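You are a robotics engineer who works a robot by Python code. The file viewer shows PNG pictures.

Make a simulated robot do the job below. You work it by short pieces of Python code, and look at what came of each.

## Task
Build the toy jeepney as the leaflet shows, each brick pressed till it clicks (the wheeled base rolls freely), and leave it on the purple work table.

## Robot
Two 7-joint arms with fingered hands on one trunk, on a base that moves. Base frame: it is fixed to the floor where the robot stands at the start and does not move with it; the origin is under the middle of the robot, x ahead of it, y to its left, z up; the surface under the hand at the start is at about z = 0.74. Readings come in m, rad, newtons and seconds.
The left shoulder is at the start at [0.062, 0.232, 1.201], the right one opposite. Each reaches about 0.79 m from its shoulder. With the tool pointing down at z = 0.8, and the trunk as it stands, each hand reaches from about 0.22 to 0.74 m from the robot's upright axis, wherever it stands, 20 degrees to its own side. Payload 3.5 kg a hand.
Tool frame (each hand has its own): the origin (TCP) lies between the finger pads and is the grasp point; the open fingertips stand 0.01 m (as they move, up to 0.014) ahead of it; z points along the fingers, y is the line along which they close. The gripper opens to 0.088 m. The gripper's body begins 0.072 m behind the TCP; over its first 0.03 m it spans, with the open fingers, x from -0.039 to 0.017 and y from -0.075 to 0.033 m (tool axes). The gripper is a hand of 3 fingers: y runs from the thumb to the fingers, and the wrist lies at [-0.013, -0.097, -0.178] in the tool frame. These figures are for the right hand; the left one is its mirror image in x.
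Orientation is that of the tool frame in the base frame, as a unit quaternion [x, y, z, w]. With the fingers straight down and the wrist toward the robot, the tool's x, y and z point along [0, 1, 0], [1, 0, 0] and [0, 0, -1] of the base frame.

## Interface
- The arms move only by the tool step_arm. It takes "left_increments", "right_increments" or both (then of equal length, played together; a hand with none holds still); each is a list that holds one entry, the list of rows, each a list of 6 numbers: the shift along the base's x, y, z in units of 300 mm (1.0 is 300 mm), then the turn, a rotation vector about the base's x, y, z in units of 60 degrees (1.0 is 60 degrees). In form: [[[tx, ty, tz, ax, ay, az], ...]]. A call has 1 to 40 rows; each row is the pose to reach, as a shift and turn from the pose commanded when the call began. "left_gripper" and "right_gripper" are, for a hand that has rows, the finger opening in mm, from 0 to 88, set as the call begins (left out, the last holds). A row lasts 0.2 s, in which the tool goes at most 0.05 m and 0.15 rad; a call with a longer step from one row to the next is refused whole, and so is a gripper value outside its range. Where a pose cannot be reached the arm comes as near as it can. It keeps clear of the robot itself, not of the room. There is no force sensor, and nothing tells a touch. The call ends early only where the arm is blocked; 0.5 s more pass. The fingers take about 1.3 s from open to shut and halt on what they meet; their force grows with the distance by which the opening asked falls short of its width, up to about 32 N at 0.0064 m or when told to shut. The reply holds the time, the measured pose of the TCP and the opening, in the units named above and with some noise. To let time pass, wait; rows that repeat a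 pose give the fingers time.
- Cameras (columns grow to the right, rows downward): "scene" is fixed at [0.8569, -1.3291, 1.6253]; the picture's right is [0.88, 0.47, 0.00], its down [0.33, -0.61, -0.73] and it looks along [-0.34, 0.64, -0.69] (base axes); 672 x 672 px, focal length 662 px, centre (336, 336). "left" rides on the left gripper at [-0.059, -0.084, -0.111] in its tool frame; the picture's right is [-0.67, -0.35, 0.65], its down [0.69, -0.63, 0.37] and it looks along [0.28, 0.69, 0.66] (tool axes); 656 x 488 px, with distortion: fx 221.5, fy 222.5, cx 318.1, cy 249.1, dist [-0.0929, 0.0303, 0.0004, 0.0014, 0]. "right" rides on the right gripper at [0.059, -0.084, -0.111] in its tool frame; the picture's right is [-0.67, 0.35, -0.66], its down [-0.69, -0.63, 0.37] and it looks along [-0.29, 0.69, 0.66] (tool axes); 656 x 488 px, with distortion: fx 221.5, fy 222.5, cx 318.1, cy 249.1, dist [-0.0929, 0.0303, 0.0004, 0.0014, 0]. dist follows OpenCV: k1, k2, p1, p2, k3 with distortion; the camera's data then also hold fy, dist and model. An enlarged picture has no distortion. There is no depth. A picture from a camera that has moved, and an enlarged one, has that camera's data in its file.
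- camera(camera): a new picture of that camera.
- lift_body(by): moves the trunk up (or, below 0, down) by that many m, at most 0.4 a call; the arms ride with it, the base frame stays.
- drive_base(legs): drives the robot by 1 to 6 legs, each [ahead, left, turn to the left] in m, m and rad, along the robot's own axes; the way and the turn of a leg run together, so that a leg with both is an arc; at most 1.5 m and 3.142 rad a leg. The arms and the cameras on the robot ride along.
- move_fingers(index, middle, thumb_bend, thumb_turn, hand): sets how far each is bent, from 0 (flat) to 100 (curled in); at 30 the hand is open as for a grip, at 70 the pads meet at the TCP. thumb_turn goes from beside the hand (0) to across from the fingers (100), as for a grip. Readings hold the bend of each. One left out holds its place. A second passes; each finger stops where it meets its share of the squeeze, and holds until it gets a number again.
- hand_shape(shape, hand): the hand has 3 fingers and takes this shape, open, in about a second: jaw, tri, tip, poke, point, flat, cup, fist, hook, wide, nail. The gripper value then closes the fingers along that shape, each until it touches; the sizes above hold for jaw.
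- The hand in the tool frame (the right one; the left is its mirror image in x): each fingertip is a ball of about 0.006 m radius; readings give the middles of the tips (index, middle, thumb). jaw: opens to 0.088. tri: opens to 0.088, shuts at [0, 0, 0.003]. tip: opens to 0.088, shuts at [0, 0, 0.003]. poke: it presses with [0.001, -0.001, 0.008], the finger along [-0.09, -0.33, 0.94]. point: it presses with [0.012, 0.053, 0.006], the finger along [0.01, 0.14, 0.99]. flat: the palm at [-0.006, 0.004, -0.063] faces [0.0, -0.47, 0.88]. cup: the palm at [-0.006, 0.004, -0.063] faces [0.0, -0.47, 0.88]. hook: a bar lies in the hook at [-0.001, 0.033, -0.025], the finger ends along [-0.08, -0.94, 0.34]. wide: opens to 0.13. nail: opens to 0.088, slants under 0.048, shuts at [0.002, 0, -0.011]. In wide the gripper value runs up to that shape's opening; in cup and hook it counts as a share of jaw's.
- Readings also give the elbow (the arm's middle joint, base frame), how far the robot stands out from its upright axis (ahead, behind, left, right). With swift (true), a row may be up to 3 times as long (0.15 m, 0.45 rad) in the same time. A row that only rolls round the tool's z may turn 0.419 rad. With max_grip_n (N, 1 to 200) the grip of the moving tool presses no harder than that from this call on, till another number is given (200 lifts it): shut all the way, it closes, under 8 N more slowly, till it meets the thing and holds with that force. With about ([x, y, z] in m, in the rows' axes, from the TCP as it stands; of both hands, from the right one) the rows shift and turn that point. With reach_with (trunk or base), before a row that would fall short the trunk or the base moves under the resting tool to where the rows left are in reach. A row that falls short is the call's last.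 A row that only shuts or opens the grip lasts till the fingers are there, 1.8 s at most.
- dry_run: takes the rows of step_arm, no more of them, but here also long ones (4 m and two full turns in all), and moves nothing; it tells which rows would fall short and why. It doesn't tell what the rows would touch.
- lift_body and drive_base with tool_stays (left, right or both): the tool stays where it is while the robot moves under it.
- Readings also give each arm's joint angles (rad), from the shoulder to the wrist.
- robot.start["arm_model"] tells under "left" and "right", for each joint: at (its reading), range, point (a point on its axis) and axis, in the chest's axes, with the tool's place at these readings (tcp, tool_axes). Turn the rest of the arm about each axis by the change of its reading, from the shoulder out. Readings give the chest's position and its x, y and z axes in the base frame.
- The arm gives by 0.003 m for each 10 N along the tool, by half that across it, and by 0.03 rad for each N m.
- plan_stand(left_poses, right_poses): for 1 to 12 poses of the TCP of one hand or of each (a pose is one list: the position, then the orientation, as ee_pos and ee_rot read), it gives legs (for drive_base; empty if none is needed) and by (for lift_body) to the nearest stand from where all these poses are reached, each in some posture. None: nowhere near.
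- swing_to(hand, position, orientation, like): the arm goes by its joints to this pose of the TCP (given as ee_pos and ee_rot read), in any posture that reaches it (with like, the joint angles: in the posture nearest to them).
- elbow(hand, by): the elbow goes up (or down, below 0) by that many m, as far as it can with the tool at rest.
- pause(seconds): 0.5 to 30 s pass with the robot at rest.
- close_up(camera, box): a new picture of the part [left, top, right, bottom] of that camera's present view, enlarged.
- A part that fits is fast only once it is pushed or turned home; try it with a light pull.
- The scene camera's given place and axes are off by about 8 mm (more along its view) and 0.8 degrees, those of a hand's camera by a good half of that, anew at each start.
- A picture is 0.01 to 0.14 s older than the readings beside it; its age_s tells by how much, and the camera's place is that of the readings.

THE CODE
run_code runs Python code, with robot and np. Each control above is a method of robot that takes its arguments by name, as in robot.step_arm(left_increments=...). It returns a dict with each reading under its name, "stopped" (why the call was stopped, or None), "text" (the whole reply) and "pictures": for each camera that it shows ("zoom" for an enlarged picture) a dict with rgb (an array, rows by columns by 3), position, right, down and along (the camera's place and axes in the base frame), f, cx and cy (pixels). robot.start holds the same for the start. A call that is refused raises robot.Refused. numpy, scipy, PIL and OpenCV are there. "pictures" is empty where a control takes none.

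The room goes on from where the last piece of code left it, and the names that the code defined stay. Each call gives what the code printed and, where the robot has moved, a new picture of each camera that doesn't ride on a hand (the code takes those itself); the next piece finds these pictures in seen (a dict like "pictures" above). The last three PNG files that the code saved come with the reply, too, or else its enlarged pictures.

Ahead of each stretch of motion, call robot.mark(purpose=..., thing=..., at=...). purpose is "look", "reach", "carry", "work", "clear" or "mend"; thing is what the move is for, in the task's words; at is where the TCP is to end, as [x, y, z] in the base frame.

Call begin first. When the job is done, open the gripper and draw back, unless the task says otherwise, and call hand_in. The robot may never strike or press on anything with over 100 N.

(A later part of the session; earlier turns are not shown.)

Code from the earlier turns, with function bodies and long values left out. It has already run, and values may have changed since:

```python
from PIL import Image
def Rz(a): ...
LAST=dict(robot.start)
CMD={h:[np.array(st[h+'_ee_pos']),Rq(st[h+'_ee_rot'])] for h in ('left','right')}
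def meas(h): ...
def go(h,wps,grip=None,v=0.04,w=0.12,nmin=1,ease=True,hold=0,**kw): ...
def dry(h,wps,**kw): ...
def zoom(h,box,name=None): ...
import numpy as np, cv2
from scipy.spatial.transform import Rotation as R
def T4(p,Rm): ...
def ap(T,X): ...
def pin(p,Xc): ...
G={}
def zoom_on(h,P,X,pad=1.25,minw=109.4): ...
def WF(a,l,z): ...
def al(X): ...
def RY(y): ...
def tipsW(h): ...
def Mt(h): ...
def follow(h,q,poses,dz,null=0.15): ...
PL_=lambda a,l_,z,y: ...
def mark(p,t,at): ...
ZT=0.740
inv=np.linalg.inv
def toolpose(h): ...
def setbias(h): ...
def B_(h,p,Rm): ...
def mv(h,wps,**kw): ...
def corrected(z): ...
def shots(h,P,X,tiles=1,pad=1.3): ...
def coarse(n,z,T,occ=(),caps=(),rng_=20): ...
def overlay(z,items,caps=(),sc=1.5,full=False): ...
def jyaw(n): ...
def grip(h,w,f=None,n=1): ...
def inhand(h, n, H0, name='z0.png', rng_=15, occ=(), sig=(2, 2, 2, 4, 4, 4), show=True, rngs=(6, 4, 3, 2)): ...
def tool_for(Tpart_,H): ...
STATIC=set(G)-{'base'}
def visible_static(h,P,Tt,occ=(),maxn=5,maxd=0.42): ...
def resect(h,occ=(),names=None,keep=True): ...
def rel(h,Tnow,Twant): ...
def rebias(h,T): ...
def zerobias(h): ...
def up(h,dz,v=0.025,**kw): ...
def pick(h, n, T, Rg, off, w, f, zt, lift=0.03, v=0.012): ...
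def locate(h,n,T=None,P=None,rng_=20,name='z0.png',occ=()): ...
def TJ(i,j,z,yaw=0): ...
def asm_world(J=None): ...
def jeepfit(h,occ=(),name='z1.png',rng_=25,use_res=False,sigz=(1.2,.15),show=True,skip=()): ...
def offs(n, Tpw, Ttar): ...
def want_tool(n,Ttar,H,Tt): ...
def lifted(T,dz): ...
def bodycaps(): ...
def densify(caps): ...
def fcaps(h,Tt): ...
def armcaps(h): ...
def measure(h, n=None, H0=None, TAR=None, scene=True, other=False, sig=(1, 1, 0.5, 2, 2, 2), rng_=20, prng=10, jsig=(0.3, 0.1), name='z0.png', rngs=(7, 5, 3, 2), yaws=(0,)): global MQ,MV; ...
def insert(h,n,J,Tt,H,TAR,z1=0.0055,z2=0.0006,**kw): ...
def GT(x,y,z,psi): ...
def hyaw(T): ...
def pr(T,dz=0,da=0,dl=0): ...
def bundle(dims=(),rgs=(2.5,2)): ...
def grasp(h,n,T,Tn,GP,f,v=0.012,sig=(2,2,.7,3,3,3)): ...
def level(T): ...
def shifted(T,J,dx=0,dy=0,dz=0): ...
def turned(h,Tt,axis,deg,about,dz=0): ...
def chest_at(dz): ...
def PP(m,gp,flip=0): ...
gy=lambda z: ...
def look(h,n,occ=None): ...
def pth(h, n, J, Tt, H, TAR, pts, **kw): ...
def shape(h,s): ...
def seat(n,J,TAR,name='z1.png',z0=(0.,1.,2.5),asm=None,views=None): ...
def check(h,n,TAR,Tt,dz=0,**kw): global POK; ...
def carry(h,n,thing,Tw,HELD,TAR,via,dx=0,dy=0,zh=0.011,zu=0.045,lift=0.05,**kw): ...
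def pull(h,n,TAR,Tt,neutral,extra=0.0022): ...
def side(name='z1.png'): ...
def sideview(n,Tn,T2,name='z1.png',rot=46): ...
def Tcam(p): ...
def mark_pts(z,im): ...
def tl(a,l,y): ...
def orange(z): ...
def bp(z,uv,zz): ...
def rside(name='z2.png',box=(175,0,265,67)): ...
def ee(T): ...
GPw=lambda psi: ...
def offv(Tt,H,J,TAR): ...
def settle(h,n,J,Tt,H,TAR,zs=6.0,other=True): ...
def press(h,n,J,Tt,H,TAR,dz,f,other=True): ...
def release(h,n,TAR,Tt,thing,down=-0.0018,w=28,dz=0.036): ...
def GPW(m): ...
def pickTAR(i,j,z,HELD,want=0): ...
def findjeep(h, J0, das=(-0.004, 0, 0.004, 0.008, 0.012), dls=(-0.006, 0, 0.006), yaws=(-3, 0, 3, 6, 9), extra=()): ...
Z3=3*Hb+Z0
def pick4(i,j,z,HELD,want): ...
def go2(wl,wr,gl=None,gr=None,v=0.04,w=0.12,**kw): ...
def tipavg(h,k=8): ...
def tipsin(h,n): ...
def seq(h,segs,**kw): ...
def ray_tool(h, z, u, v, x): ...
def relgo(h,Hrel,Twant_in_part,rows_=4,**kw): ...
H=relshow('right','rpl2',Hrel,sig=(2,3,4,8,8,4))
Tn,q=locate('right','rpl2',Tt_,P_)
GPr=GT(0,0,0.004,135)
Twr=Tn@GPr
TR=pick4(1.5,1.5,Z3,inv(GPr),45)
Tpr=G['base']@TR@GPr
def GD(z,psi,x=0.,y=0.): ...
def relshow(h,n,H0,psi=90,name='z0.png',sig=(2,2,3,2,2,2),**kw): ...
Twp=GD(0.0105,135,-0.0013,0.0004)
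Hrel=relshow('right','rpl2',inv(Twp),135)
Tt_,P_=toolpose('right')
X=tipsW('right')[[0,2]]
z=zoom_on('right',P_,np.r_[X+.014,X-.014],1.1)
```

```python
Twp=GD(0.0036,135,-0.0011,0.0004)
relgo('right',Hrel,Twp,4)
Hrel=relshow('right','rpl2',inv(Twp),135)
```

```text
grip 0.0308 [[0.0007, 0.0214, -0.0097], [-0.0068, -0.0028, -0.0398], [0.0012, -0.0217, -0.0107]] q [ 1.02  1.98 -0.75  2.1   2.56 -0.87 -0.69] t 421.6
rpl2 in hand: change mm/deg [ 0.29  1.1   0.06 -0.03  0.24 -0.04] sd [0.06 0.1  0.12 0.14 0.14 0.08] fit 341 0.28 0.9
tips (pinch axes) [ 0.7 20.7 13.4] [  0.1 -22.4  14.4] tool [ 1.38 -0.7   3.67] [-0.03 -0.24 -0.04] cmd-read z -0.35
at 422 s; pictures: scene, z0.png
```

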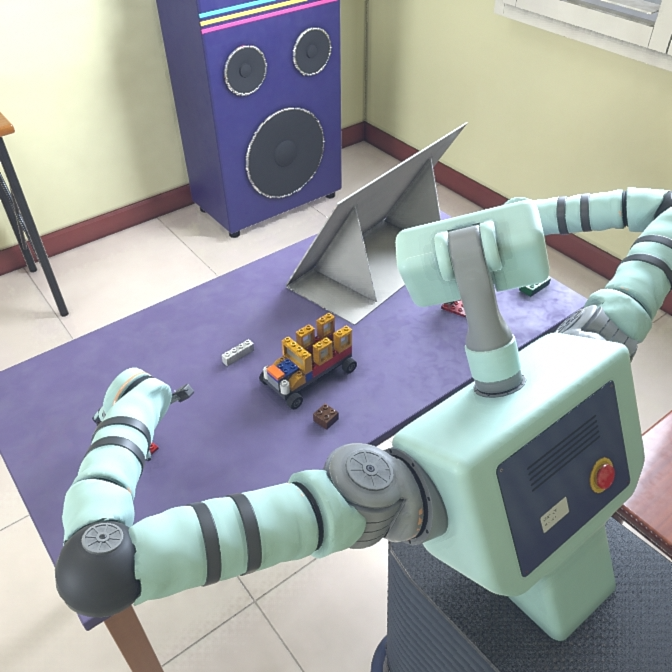

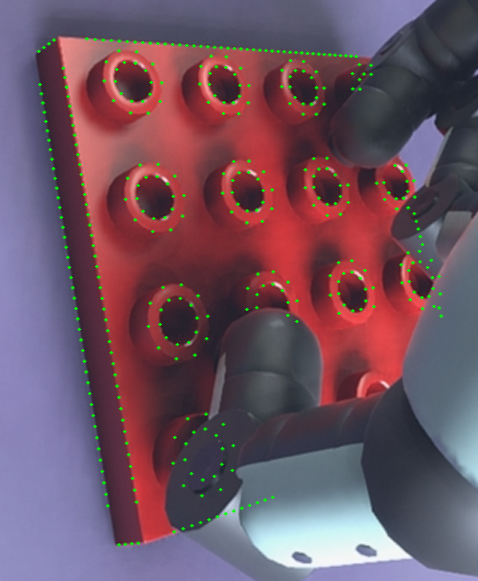

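```python
grip('right',0,5)
Hrel=relshow('right','rpl2',Hrel,135)
Tt_,P_=toolpose('right'); X=tipsW('right')[[0,2]]
z=zoom_on('right',P_,np.r_[X+.014,X-.014],1.1); Image.fromarray(cv2.resize(z['rgb'],None,fx=1.4,fy=1.4)).save('z1.png')
```

```text
grip 0.0269 tips [[0.002, 0.0186, -0.0115], [-0.0066, -0.003, -0.0443], [0.0008, -0.0201, -0.0114]] bend [70.0, 96.0, 50.0, 100.0] t 422.7
rpl2 in hand: change mm/deg [ 0.22  0.49  0.08 -0.03 -0.02 -0.5 ] sd [0.06 0.1  0.12 0.14 0.13 0.08] fit 332 0.26 0.92
tips (pinch axes) [-0.3 17.4 15.2] [  0.6 -21.3  15.2] tool [ 1.6  -1.21  3.75] [-0.06 -0.22 -0.53] cmd-read z -0.35
at 423 s; pictures: scene, z0.png, z1.png
```

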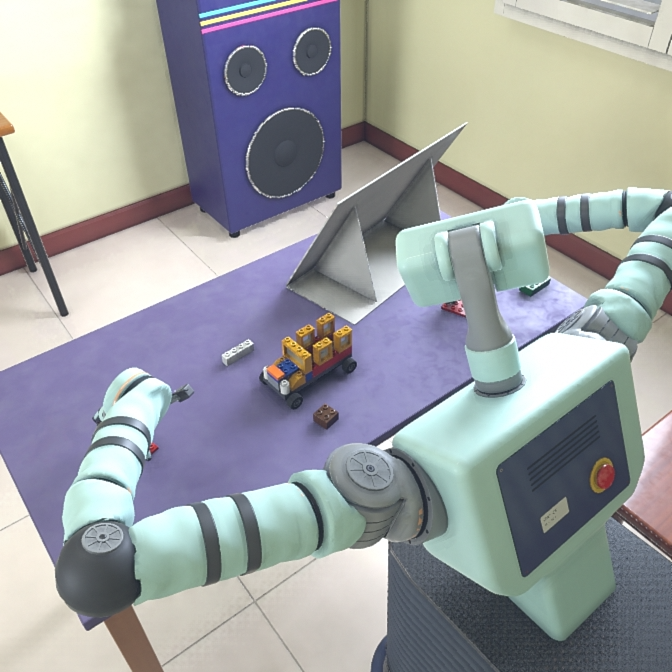

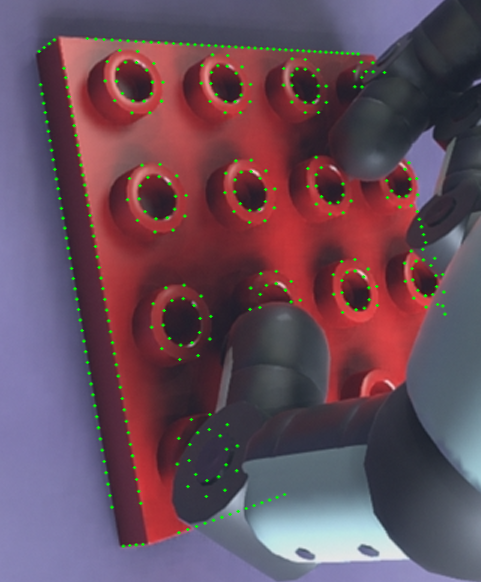

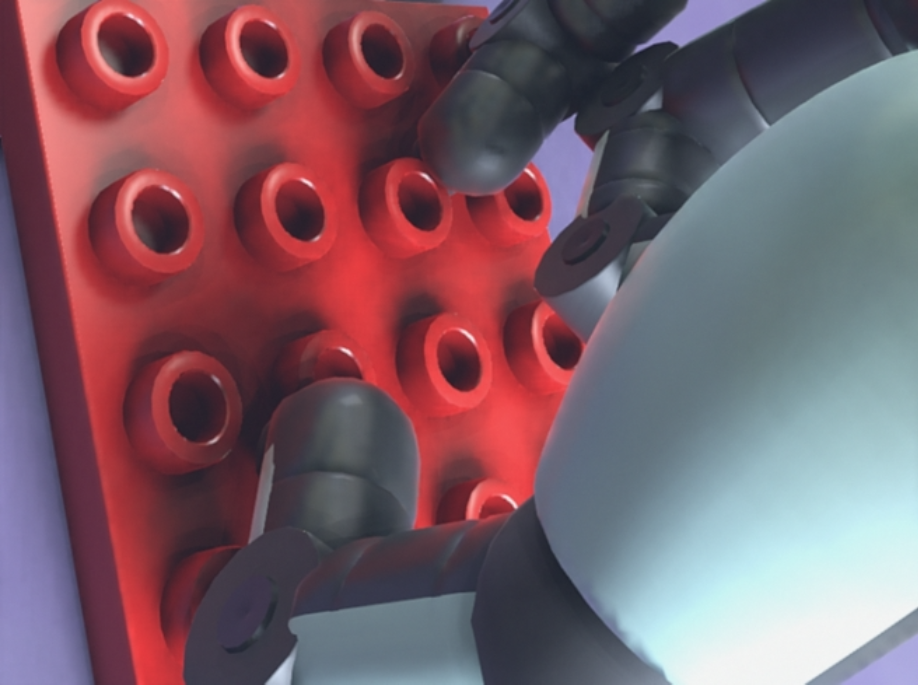

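```python
mark('carry','red 4x4 plate',Tpr[:3,3])
p0,R0c=CMD['right']
seq('right',[((p0+[0,0,0.004],R0c),2),((p0+[0,0,0.012],R0c),2)])
H=relshow('right','rpl2',Hrel,135,sig=(2,3,6,8,8,4))
Tt_,P_=toolpose('right'); print('plate z',(Tt_@H)[2,3])
X=tipsW('right')[[0,2]]
z=zoom_on('right',P_,np.r_[X+.014,X-.014],1.1); Image.fromarray(cv2.resize(z['rgb'],None,fx=1.4,fy=1.4)).save('z1.png')
```

```text
grip 0.0266 [[0.002, 0.0186, -0.0115], [-0.0075, -0.0025, -0.0478], [0.0008, -0.0201, -0.0114]] q [ 1.04  1.99 -0.73  2.1   2.58 -0.91 -0.67] t 424.0
rpl2 in hand: change mm/deg [ 0.07 -0.09  0.21  0.28 -0.14 -0.44] sd [0.06 0.1  0.12 0.13 0.12 0.08] fit 336 0.27 0.94
tips (pinch axes) [-0.  17.5 15.5] [  0.5 -21.3  15.3] tool [ 1.65 -1.13  3.95] [ 0.23 -0.08 -0.97] cmd-read z 1.05
plate z 0.7506112842648285
at 424 s; pictures: scene, z0.png, z1.png
```

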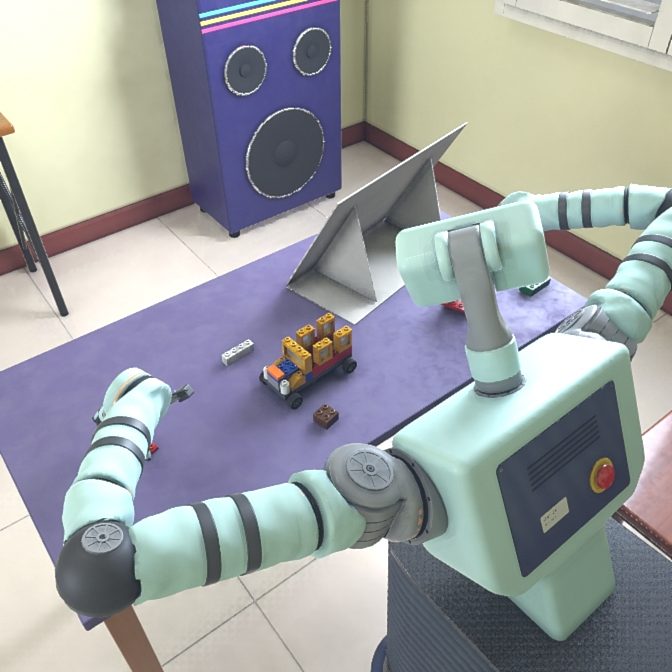

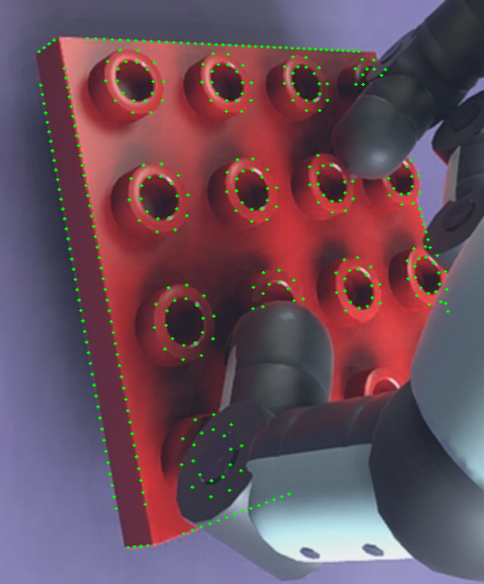

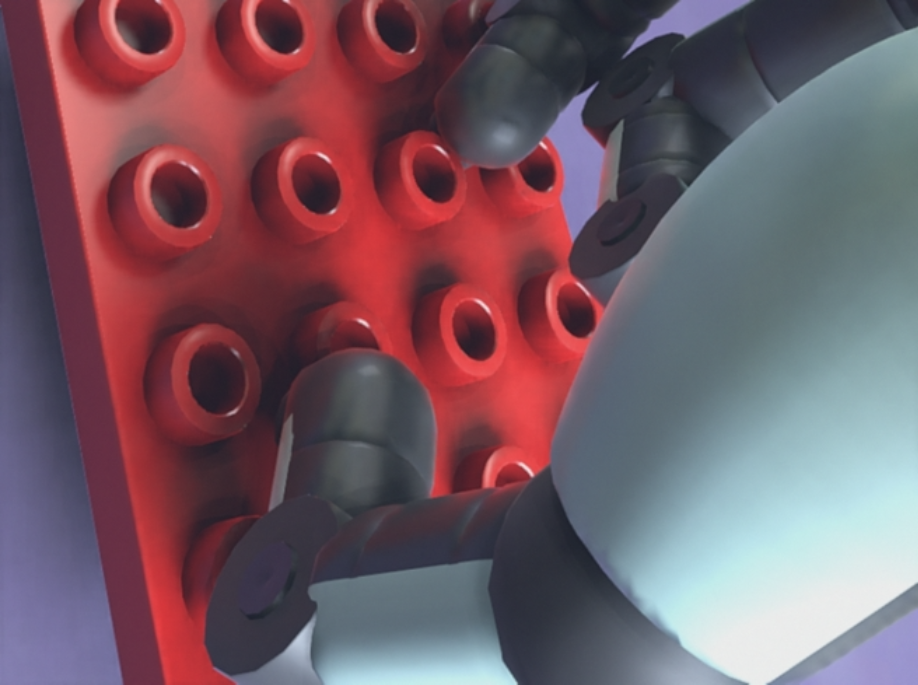

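```python
go('right',[(WF(0.412,-0.15,0.775),RY(56))],v=0.035)
H=relshow('right','rpl2',H,135,sig=(2,3,3,8,8,6))
print(LAST['clock'],np.round(LAST['right_joint angles'],2))
```

```text
right at [ 0.5083 -0.4341  0.7737] err mm [ 2.1  2.2 -1.3] deg [0.27 0.25 0.11] grip 0.0087
rpl2 in hand: change mm/deg [-5.54 -0.54 -0.21 -0.08 -1.61  0.16] sd [0.17 0.17 0.27 0.23 0.35 0.13] fit 34 0.42 0.85
tips (pinch axes) [-7.1  7.1 13.6] [ -5.7 -13.   15.1] tool [-3.85 -0.51  3.85] [ 0.16  1.53 -0.81] cmd-read z 1.3
425.8 [ 1.39  1.5  -0.72  2.35  1.86 -1.2   0.6 ]
at 426 s; pictures: scene, z0.png
```

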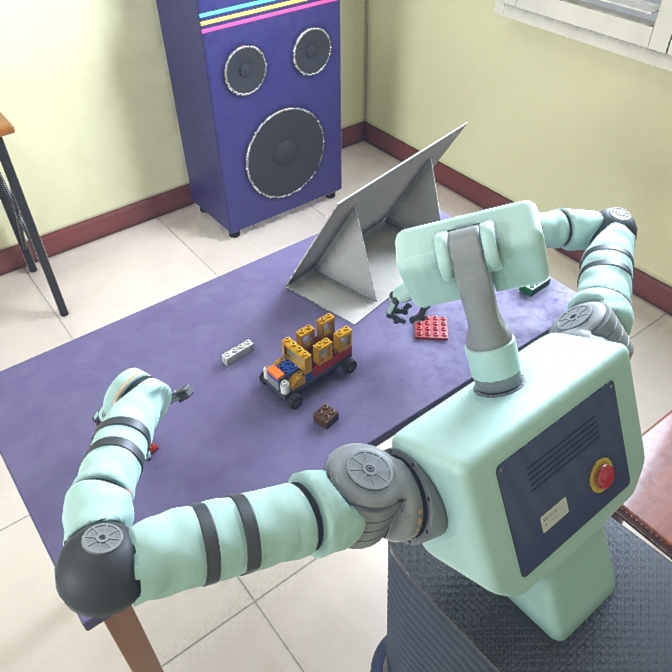

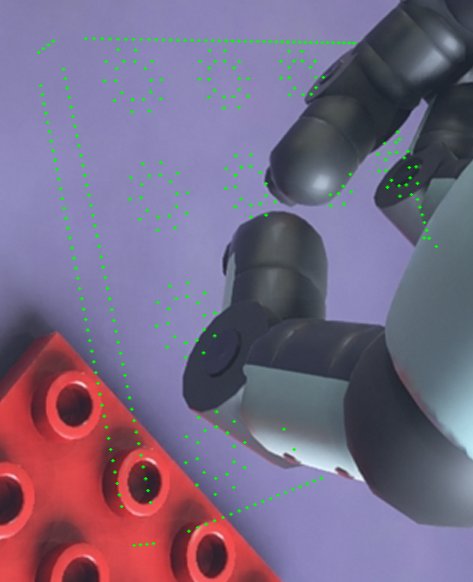

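```python
Tt_,P_=toolpose('right'); Image.fromarray(P_['rgb']).save('z0.png')
```

```text
at 426 s; pictures: z0.png
```

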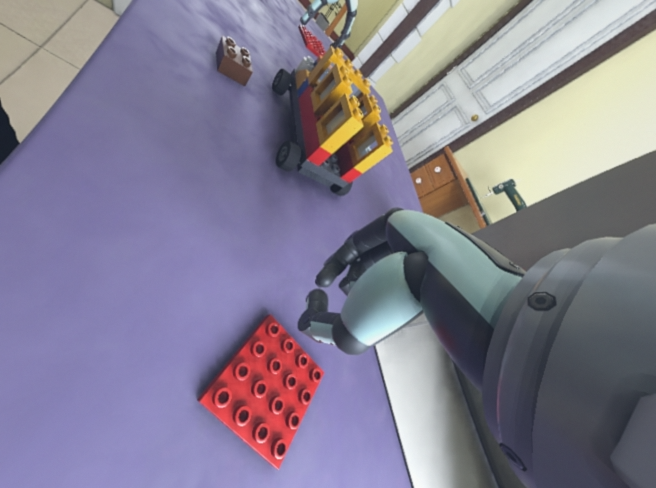

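```python
z=zoom('right',[180,300,350,480]); z['cam']='right'
Image.fromarray(z['rgb']).save('z1.png'); print(z['rgb'].shape)
im=z['rgb'].astype(int); msk=((im[...,0]>1.6*im[...,1])&(im[...,0]>1.3*im[...,2])&(im[...,0]>60)).astype(np.uint8)
cs,_=cv2.findContours(msk,cv2.RETR_EXTERNAL,cv2.CHAIN_APPROX_NONE); c=max(cs,key=cv2.contourArea)[:,0]
W=bp(z,c,ZT+0.005); rc=cv2.minAreaRect((W[:,:2]*1e3).astype(np.float32)); print(rc)
G['rpl2']=T4([rc[0][0]/1e3,rc[0][1]/1e3,ZT],Rz(rc[2]))
Tn,q=locate('right','rpl2'); G['rpl2']=Tn
Tn,q=locate('right','rpl2'); G['rpl2']=Tn
print([round(hyaw(Tn@GT(0,0,0,p)),1) for p in (0,90,180,270)])
```

```text
(489, 656, 3)
((542.4276123046875, -389.8578796386719), (64.43858337402344, 65.69277954101562), 24.48430633544922)
rpl2 at [ 0.3969 -0.2073  0.74  ] yaw -132.24 moved mm [-0.1 -0.4] 0.04 fit [522.     0.2    0.98]
rpl2 at [ 0.397  -0.2074  0.74  ] yaw -132.25 moved mm [ 0. -0.] -0.01 fit [520.     0.2    0.98]
[np.float64(-132.3), np.float64(-42.3), np.float64(47.7), np.float64(137.7)]
at 426 s; pictures: z1.png, z0.png
```

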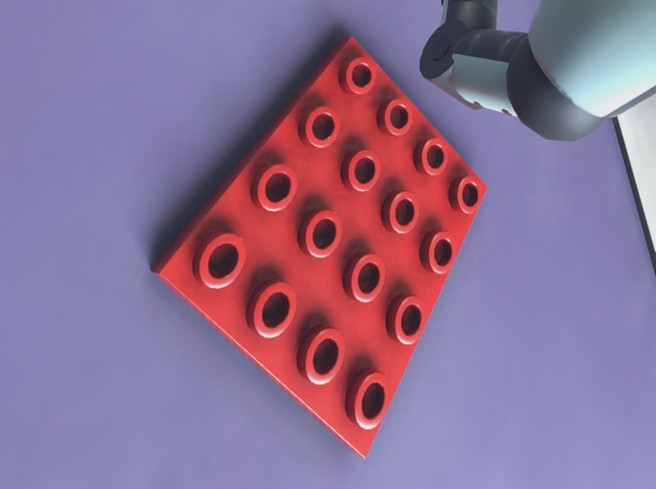

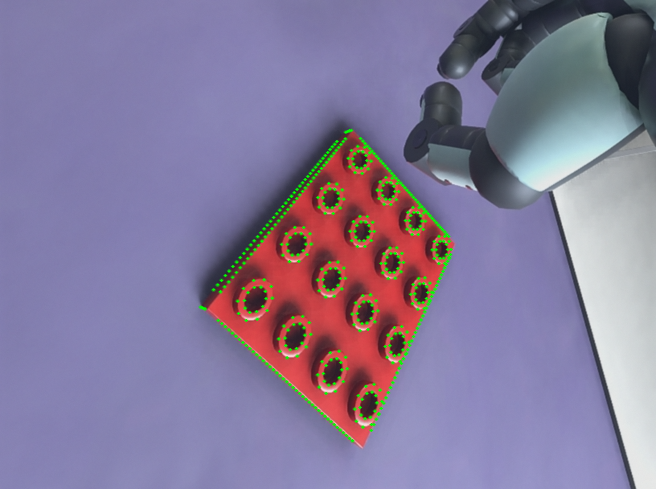

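```python
Twr=G['rpl2']@GT(0,0,0.024,180)
mark('mend','red 4x4 plate',G['rpl2'][:3,3])
Tt_=toolpose('right')[0]
seq('right',[(rel('right',Tt_,Twr),6)],right_gripper=61.,max_grip_n=30.)
Hrel=relshow('right','rpl2',inv(toolpose('right')[0])@G['rpl2'],180)
Tt_,P_=toolpose('right'); X=tipsW('right')
ims=[];ZZ=[]
for k in ([0],[2]):
    z=zoom_on('right',P_,np.r_[X[k]+.016,X[k]-.016],1.1); Xc=ap(inv(Mt('right')),np.array(LAST['right_fingertips'])); uv=pin(z,Xc); im=z['rgb'].copy(); ZZ.append(z)
    for u,c in zip(uv,Xc): cv2.circle(im,(int(u[0]),int(u[1])),int(z['f']*.006/c[2]),(255,0,0),1)
    ims.append(im); print(im.shape)
Image.fromarray(ims[0]).save('z1.png'); Image.fromarray(ims[1]).save('z2.png')
```

```text
grip 0.0611 [[0.0002, 0.0362, -0.0025], [-0.0074, -0.0028, -0.0401], [0.001, -0.0375, -0.0028]] q [ 1.2   1.78 -0.66  2.42  1.81 -0.96  0.54] t 427.6
rpl2 in hand: change mm/deg [-0.02 -0.86  0.93 -0.09  0.07  0.01] sd [0.07 0.12 0.17 0.16 0.15 0.07] fit 447 0.21 0.98
tips (pinch axes) [-0.5 37.7 25.1] [ -1.2 -36.   25.4] tool [-0.25  1.51 22.58] [-0.03  0.01  0.12] cmd-read z 2.17
(489, 656, 3)
(489, 656, 3)
at 428 s; pictures: scene, z0.png, z1.png, z2.png
```

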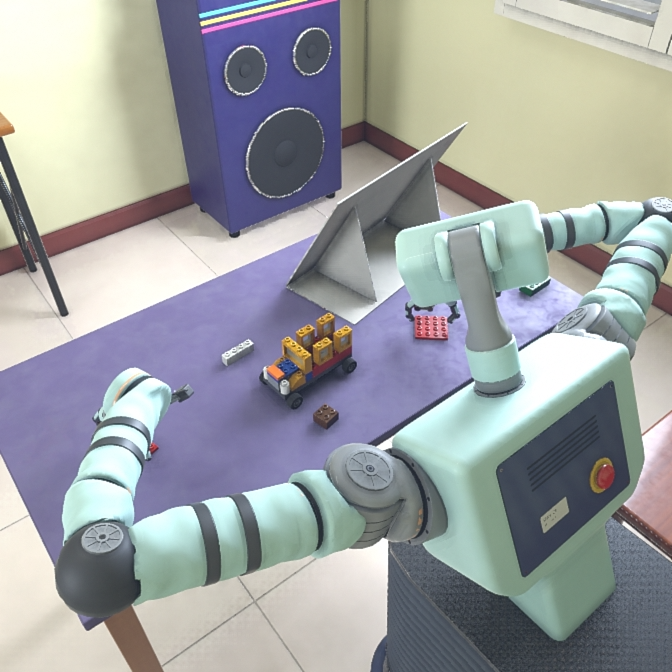

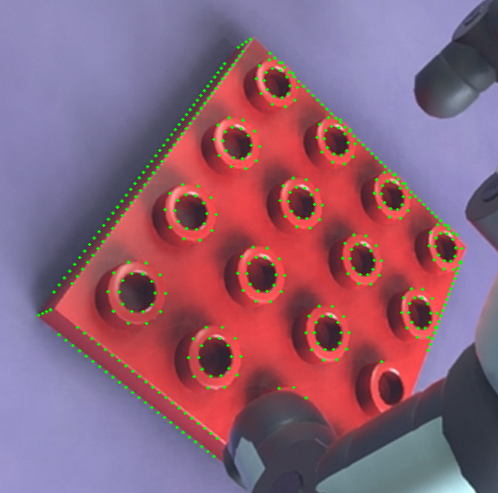

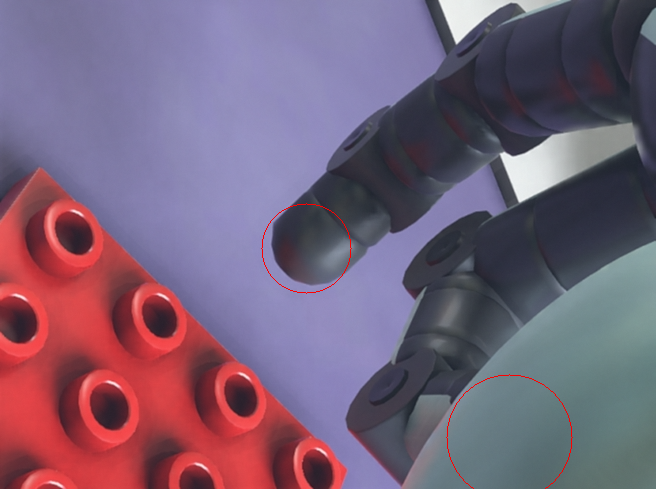

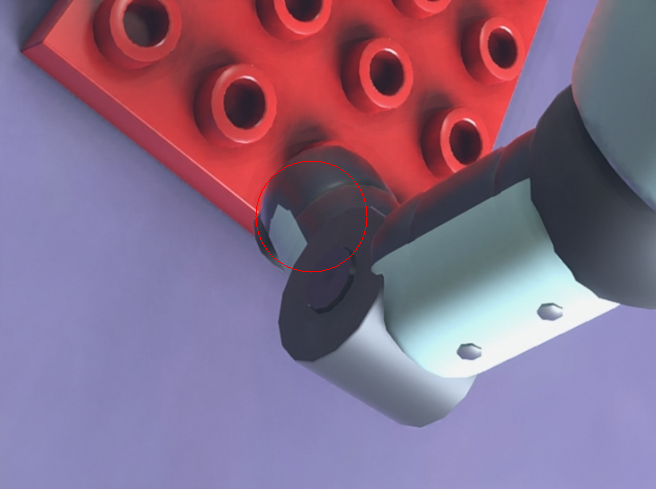

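```python
z=zoom('scene',[400,285,464,349]); z['cam']='scene'; Image.fromarray(cv2.resize(z['rgb'],None,fx=1.6,fy=1.6,interpolation=cv2.INTER_CUBIC)).save('z0.png')
print('index knuckle',ray_tool('right',ZZ[0],355,138,0.0002+0.007),'ball',ray_tool('right',ZZ[0],313,243,0.0002))
print('thumb knuckle',ray_tool('right',ZZ[1],331,282,0.001+0.008),'ball',ray_tool('right',ZZ[1],315,212,0.001))
```

```text
index knuckle [ 44.84925259 -14.24223697] ball [36.91569401 -3.42674959]
thumb knuckle [-50.45286119 -25.22155779] ball [-37.04321953  -3.08519201]
at 428 s; pictures: z0.png
```

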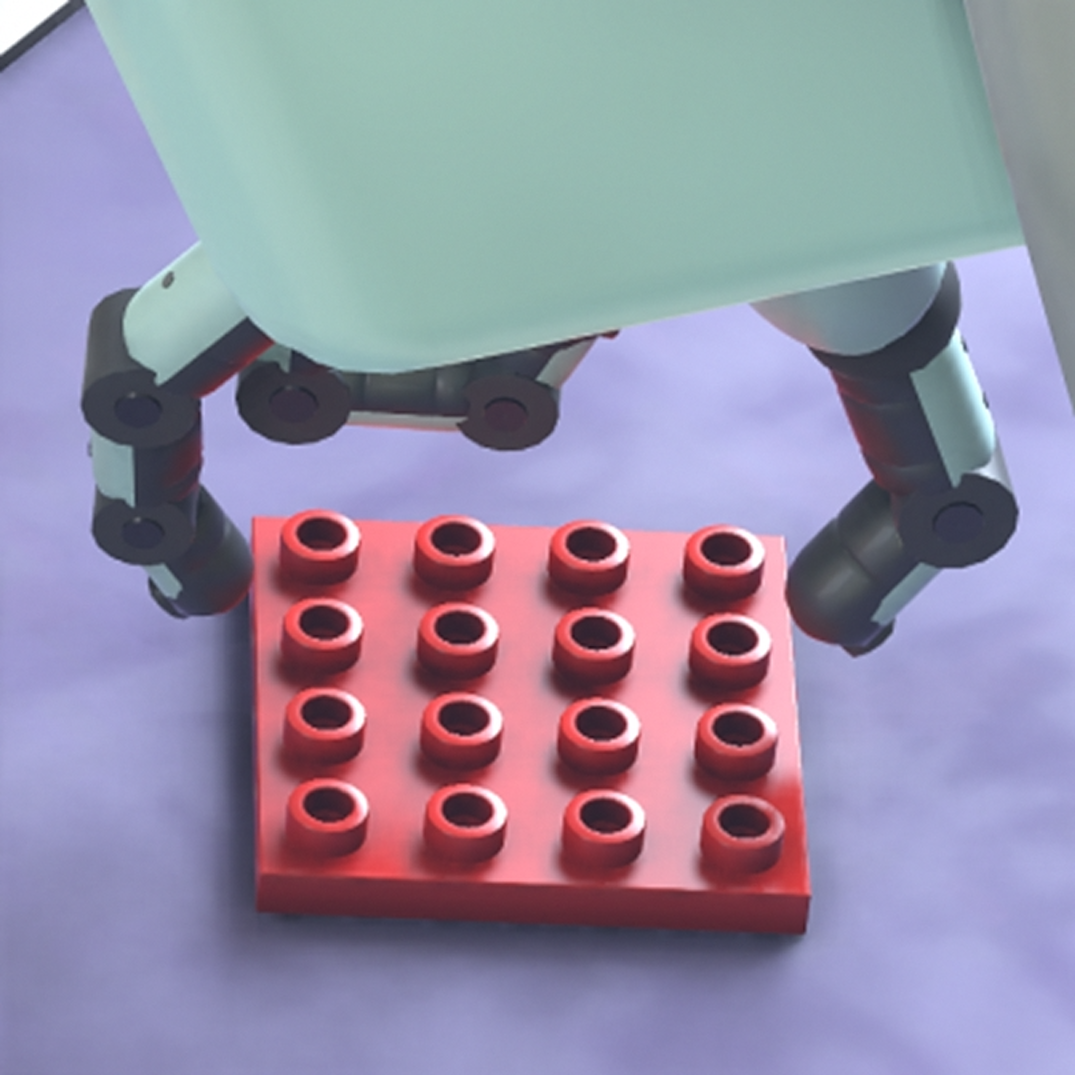

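```python
Twp=GD(0.0080,180,-0.0006,-0.0005)
relgo('right',Hrel,Twp,5,right_gripper=57.)
Hrel=relshow('right','rpl2',inv(Twp),180)
def sidez(box=(400,293,464,357),name='z1.png'):
    z=zoom('scene',box); Image.fromarray(cv2.resize(z['rgb'],None,fx=1.6,fy=1.6,interpolation=cv2.INTER_CUBIC)[200:860]).save(name)
sidez()
```

```text
grip 0.0568 [[0.0, 0.0344, -0.0058], [-0.0068, -0.0034, -0.0395], [-0.0001, -0.0344, -0.006]] q [ 1.16  1.77 -0.68  2.42  1.75 -0.92  0.53] t 429.0
rpl2 in hand: change mm/deg [ 0.17  0.98  0.26 -0.    0.04  0.19] sd [0.07 0.12 0.15 0.15 0.15 0.08] fit 409 0.22 0.94
tips (pinch axes) [ 0.7 32.9 14.1] [  1.  -35.9  14.3] tool [ 0.77 -1.48  8.26] [-0.   -0.04  0.19] cmd-read z 1.59
at 429 s; pictures: scene, z0.png, z1.png
```

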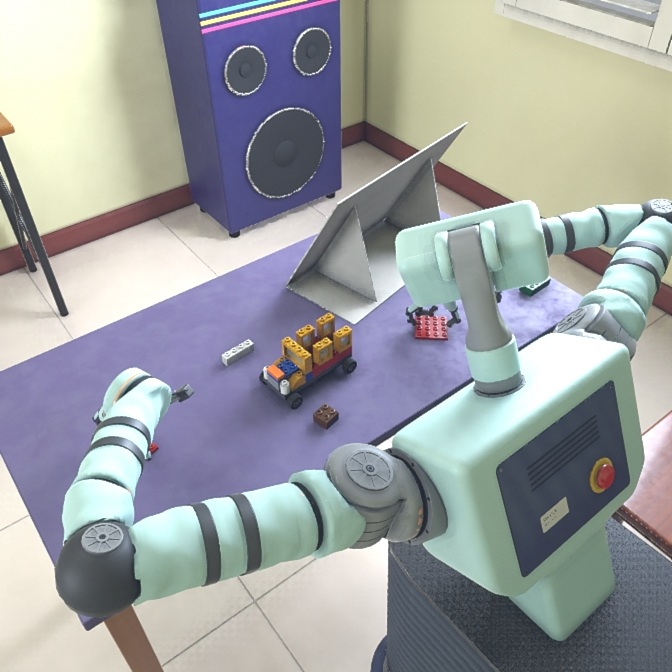

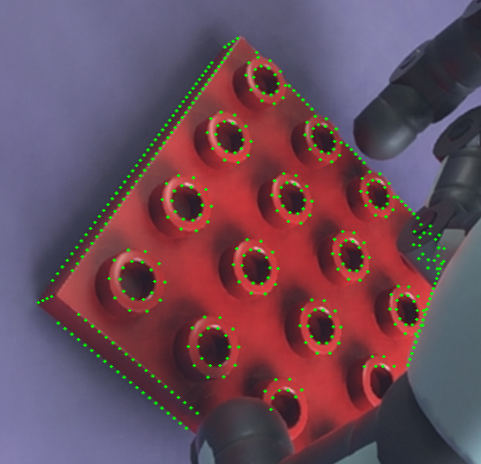

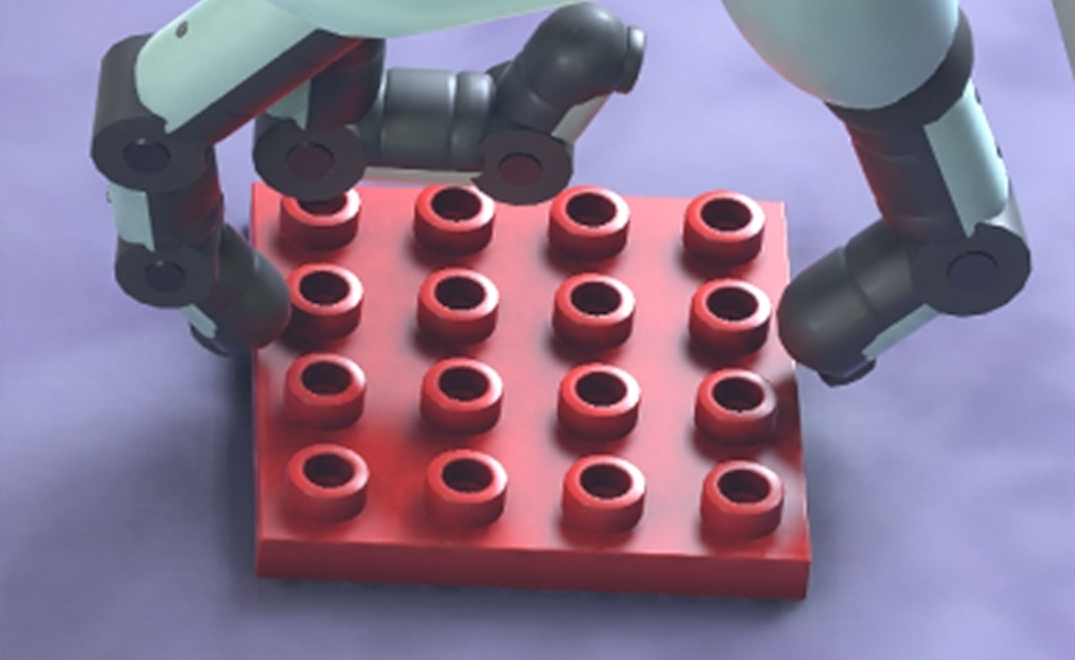

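```python
Twp=GD(0.0046,180,-0.0001,-0.0002)
relgo('right',Hrel,Twp,2)
Hrel=relshow('right','rpl2',inv(Twp),180); sidez(name='z2.png')
grip('right',0,5)
Hrel=relshow('right','rpl2',Hrel,180); sidez()
```

```text
grip 0.0568 [[0.0, 0.0344, -0.0058], [-0.0068, -0.0034, -0.0395], [-0.0001, -0.0344, -0.006]] q [ 1.16  1.76 -0.68  2.43  1.72 -0.93  0.56] t 429.9
rpl2 in hand: change mm/deg [-0.42  0.22  0.74 -0.06 -0.07 -0.33] sd [0.07 0.13 0.16 0.16 0.17 0.08] fit 380 0.24 0.96
tips (pinch axes) [-0.1 34.  11.1] [ -0.4 -34.8  11.4] tool [-0.32 -0.42  5.35] [-0.06  0.07 -0.33] cmd-read z 2.03
grip 0.0495 tips [[0.0005, 0.0278, -0.0096], [-0.0067, -0.0031, -0.04], [0.0005, -0.0302, -0.0097]] bend [56.0, 94.0, 38.0, 100.0] t 430.6
rpl2 in hand: change mm/deg [-0.05  1.21 -0.47 -0.01  0.24  1.74] sd [0.07 0.14 0.16 0.17 0.16 0.09] fit 374 0.31 0.9
tips (pinch axes) [-1.5 26.1 14.4] [ -0.1 -31.8  14.6] tool [-0.33 -1.64  4.87] [-0.07 -0.17  1.41] cmd-read z 2.33
at 431 s; pictures: scene, z2.png, z0.png, z1.png
```

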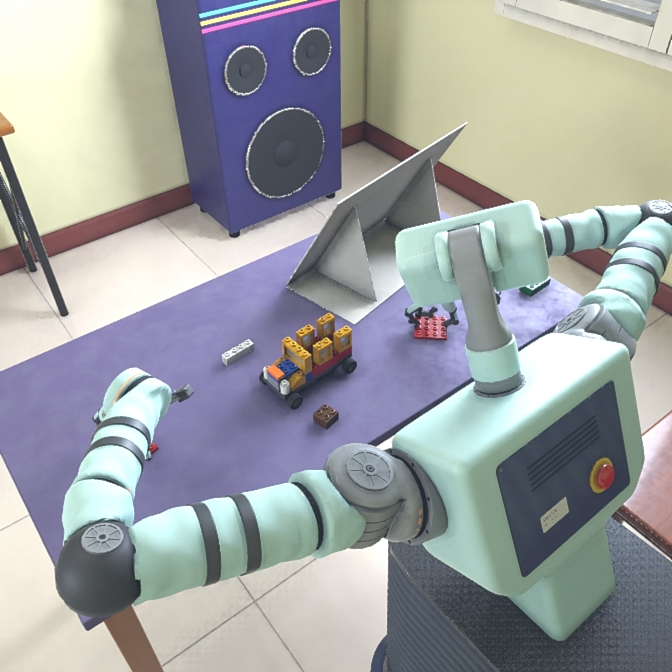

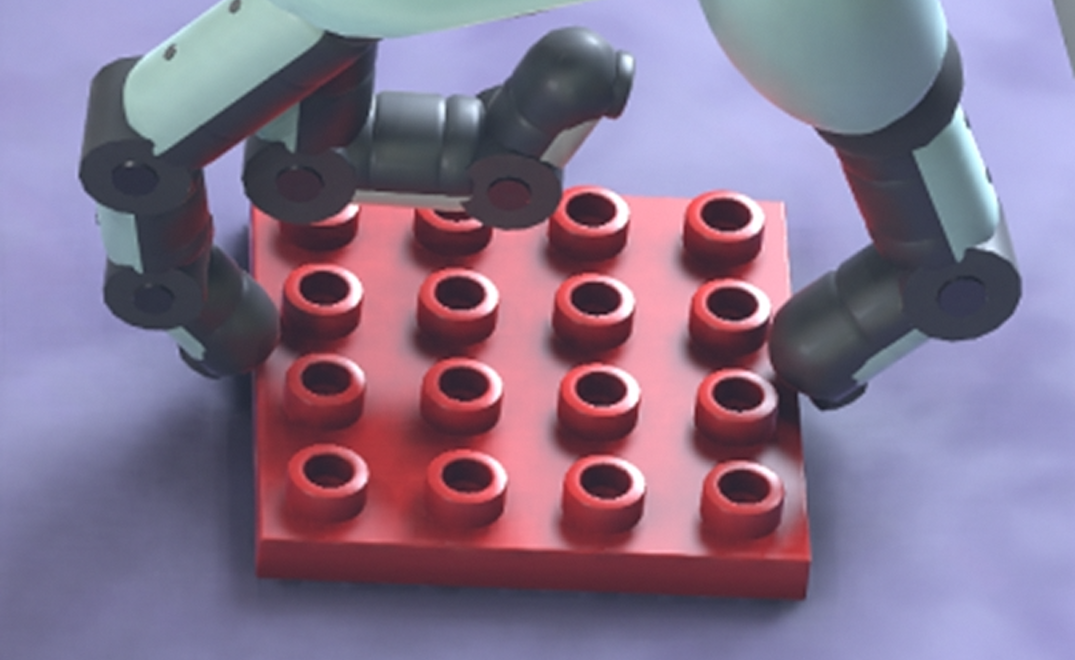

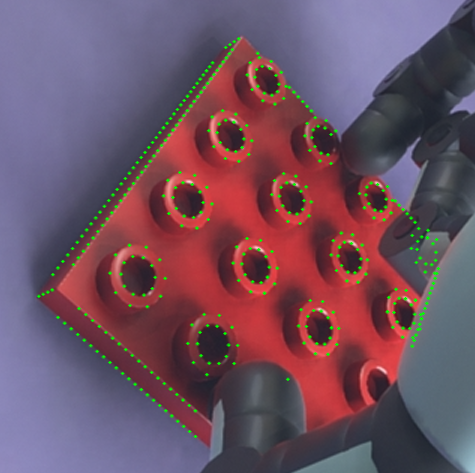

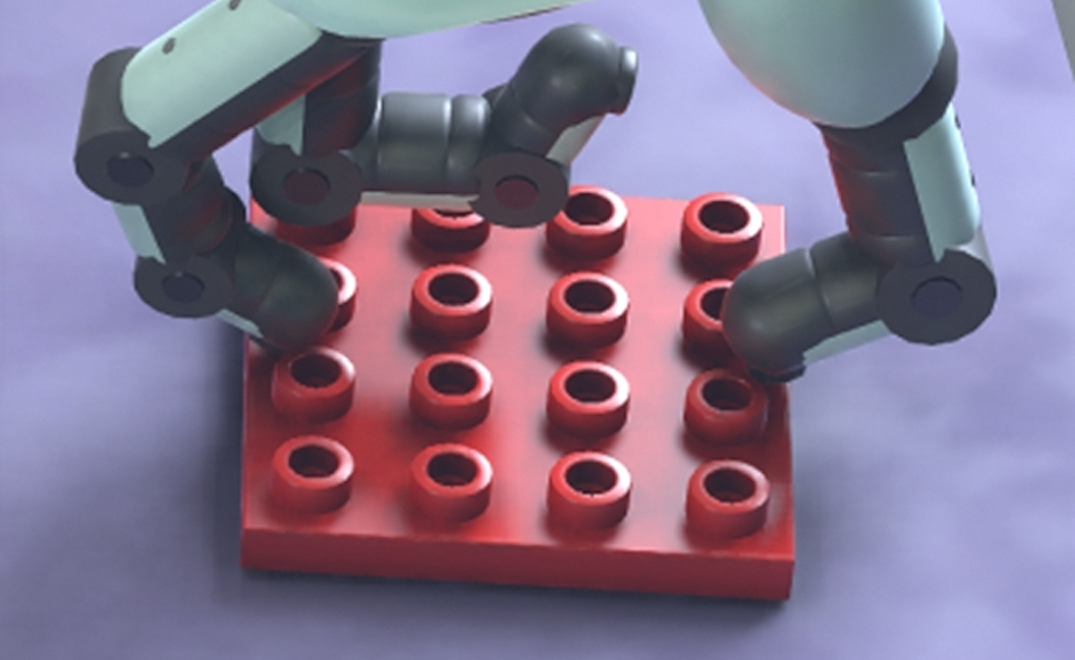

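```python
grip('right',55,5)
Hrel=relshow('right','rpl2',Hrel,180); sidez()
```

```text
grip 0.0552 tips [[-0.0009, 0.0335, -0.0061], [-0.0068, -0.0028, -0.0388], [0.0008, -0.0344, -0.0072]] bend [48.0, 93.0, 38.0, 100.0] t 431.6
rpl2 in hand: change mm/deg [-0.96 -0.35  0.21  0.03 -0.27 -1.77] sd [0.07 0.14 0.16 0.16 0.17 0.08] fit 370 0.26 0.95
tips (pinch axes) [-0.2 32.2 11.2] [ -2.3 -35.7  12.3] tool [-1.33 -1.27  5.08] [-0.03  0.09 -0.36] cmd-read z 2.23
at 432 s; pictures: scene, z0.png, z1.png
```

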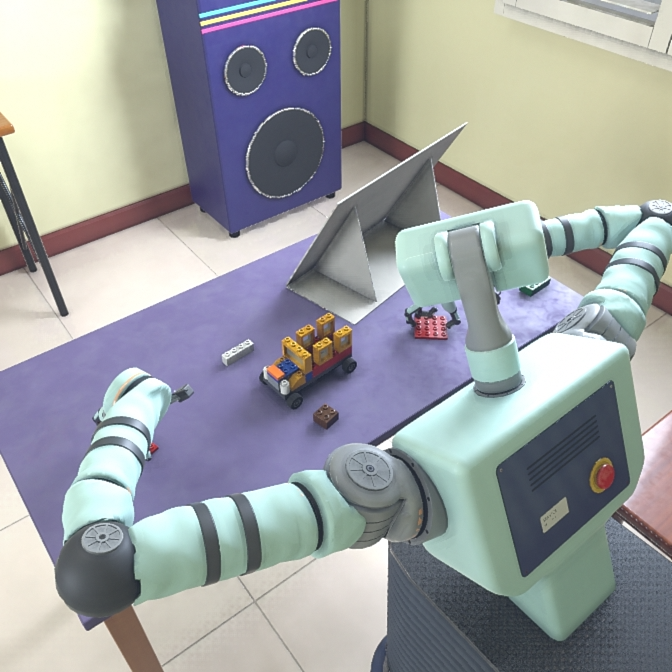

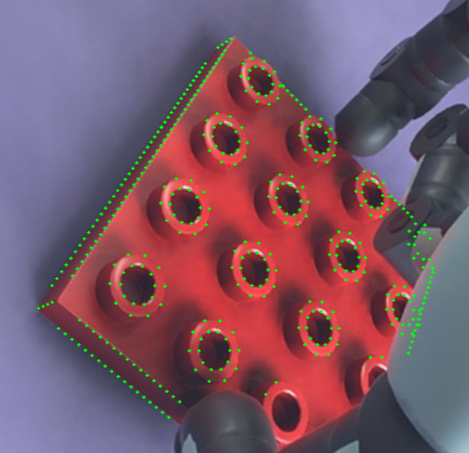

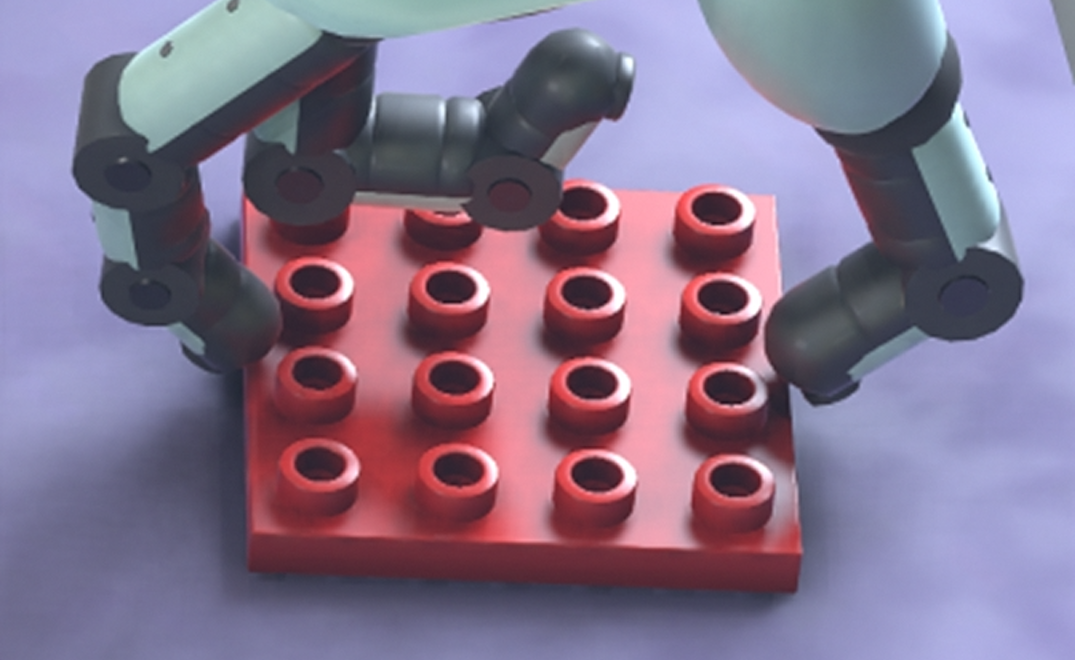

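```python
Tt_=toolpose('right')[0]
seq('right',[(rel('right',Tt_,Tt_@Hrel@GD(0.0051,180,0.0000,-0.0012)),1),(rel('right',Tt_,Tt_@Hrel@GD(0.0027,180,0.0000,-0.0012)),2)])
Hrel=relshow('right','rpl2',Hrel,180); sidez(name='z2.png')
grip('right',0,5)
Hrel=relshow('right','rpl2',Hrel,180); sidez()
```

```text
grip 0.055 [[-0.0005, 0.0341, -0.007], [-0.0068, -0.0028, -0.0388], [0.0008, -0.0344, -0.0072]] q [ 1.15  1.76 -0.68  2.42  1.73 -0.92  0.53] t 432.5
rpl2 in hand: change mm/deg [ 1.48  0.02 -0.91  0.02  0.03  0.57] sd [0.07 0.13 0.15 0.16 0.17 0.09] fit 378 0.23 0.95
tips (pinch axes) [ 0.5 32.8 11.2] [ -0.5 -35.7  11.4] tool [ 0.16 -1.31  4.17] [-0.01  0.07  0.21] cmd-read z 0.34
grip 0.0505 tips [[0.0007, 0.0292, -0.0083], [-0.007, -0.003, -0.0418], [-0.0003, -0.0314, -0.0089]] bend [54.0, 94.0, 38.0, 100.0] t 433.2
rpl2 in hand: change mm/deg [-0.39  2.59  0.26  0.07 -0.01  1.51] sd [0.07 0.14 0.16 0.16 0.16 0.09] fit 367 0.26 0.96
tips (pinch axes) [-1.7 25.3 12.8] [  1.1 -35.3  13.3] tool [-0.12 -3.9   4.42] [0.06 0.08 1.72] cmd-read z -0.06
at 433 s; pictures: scene, z2.png, z0.png, z1.png
```

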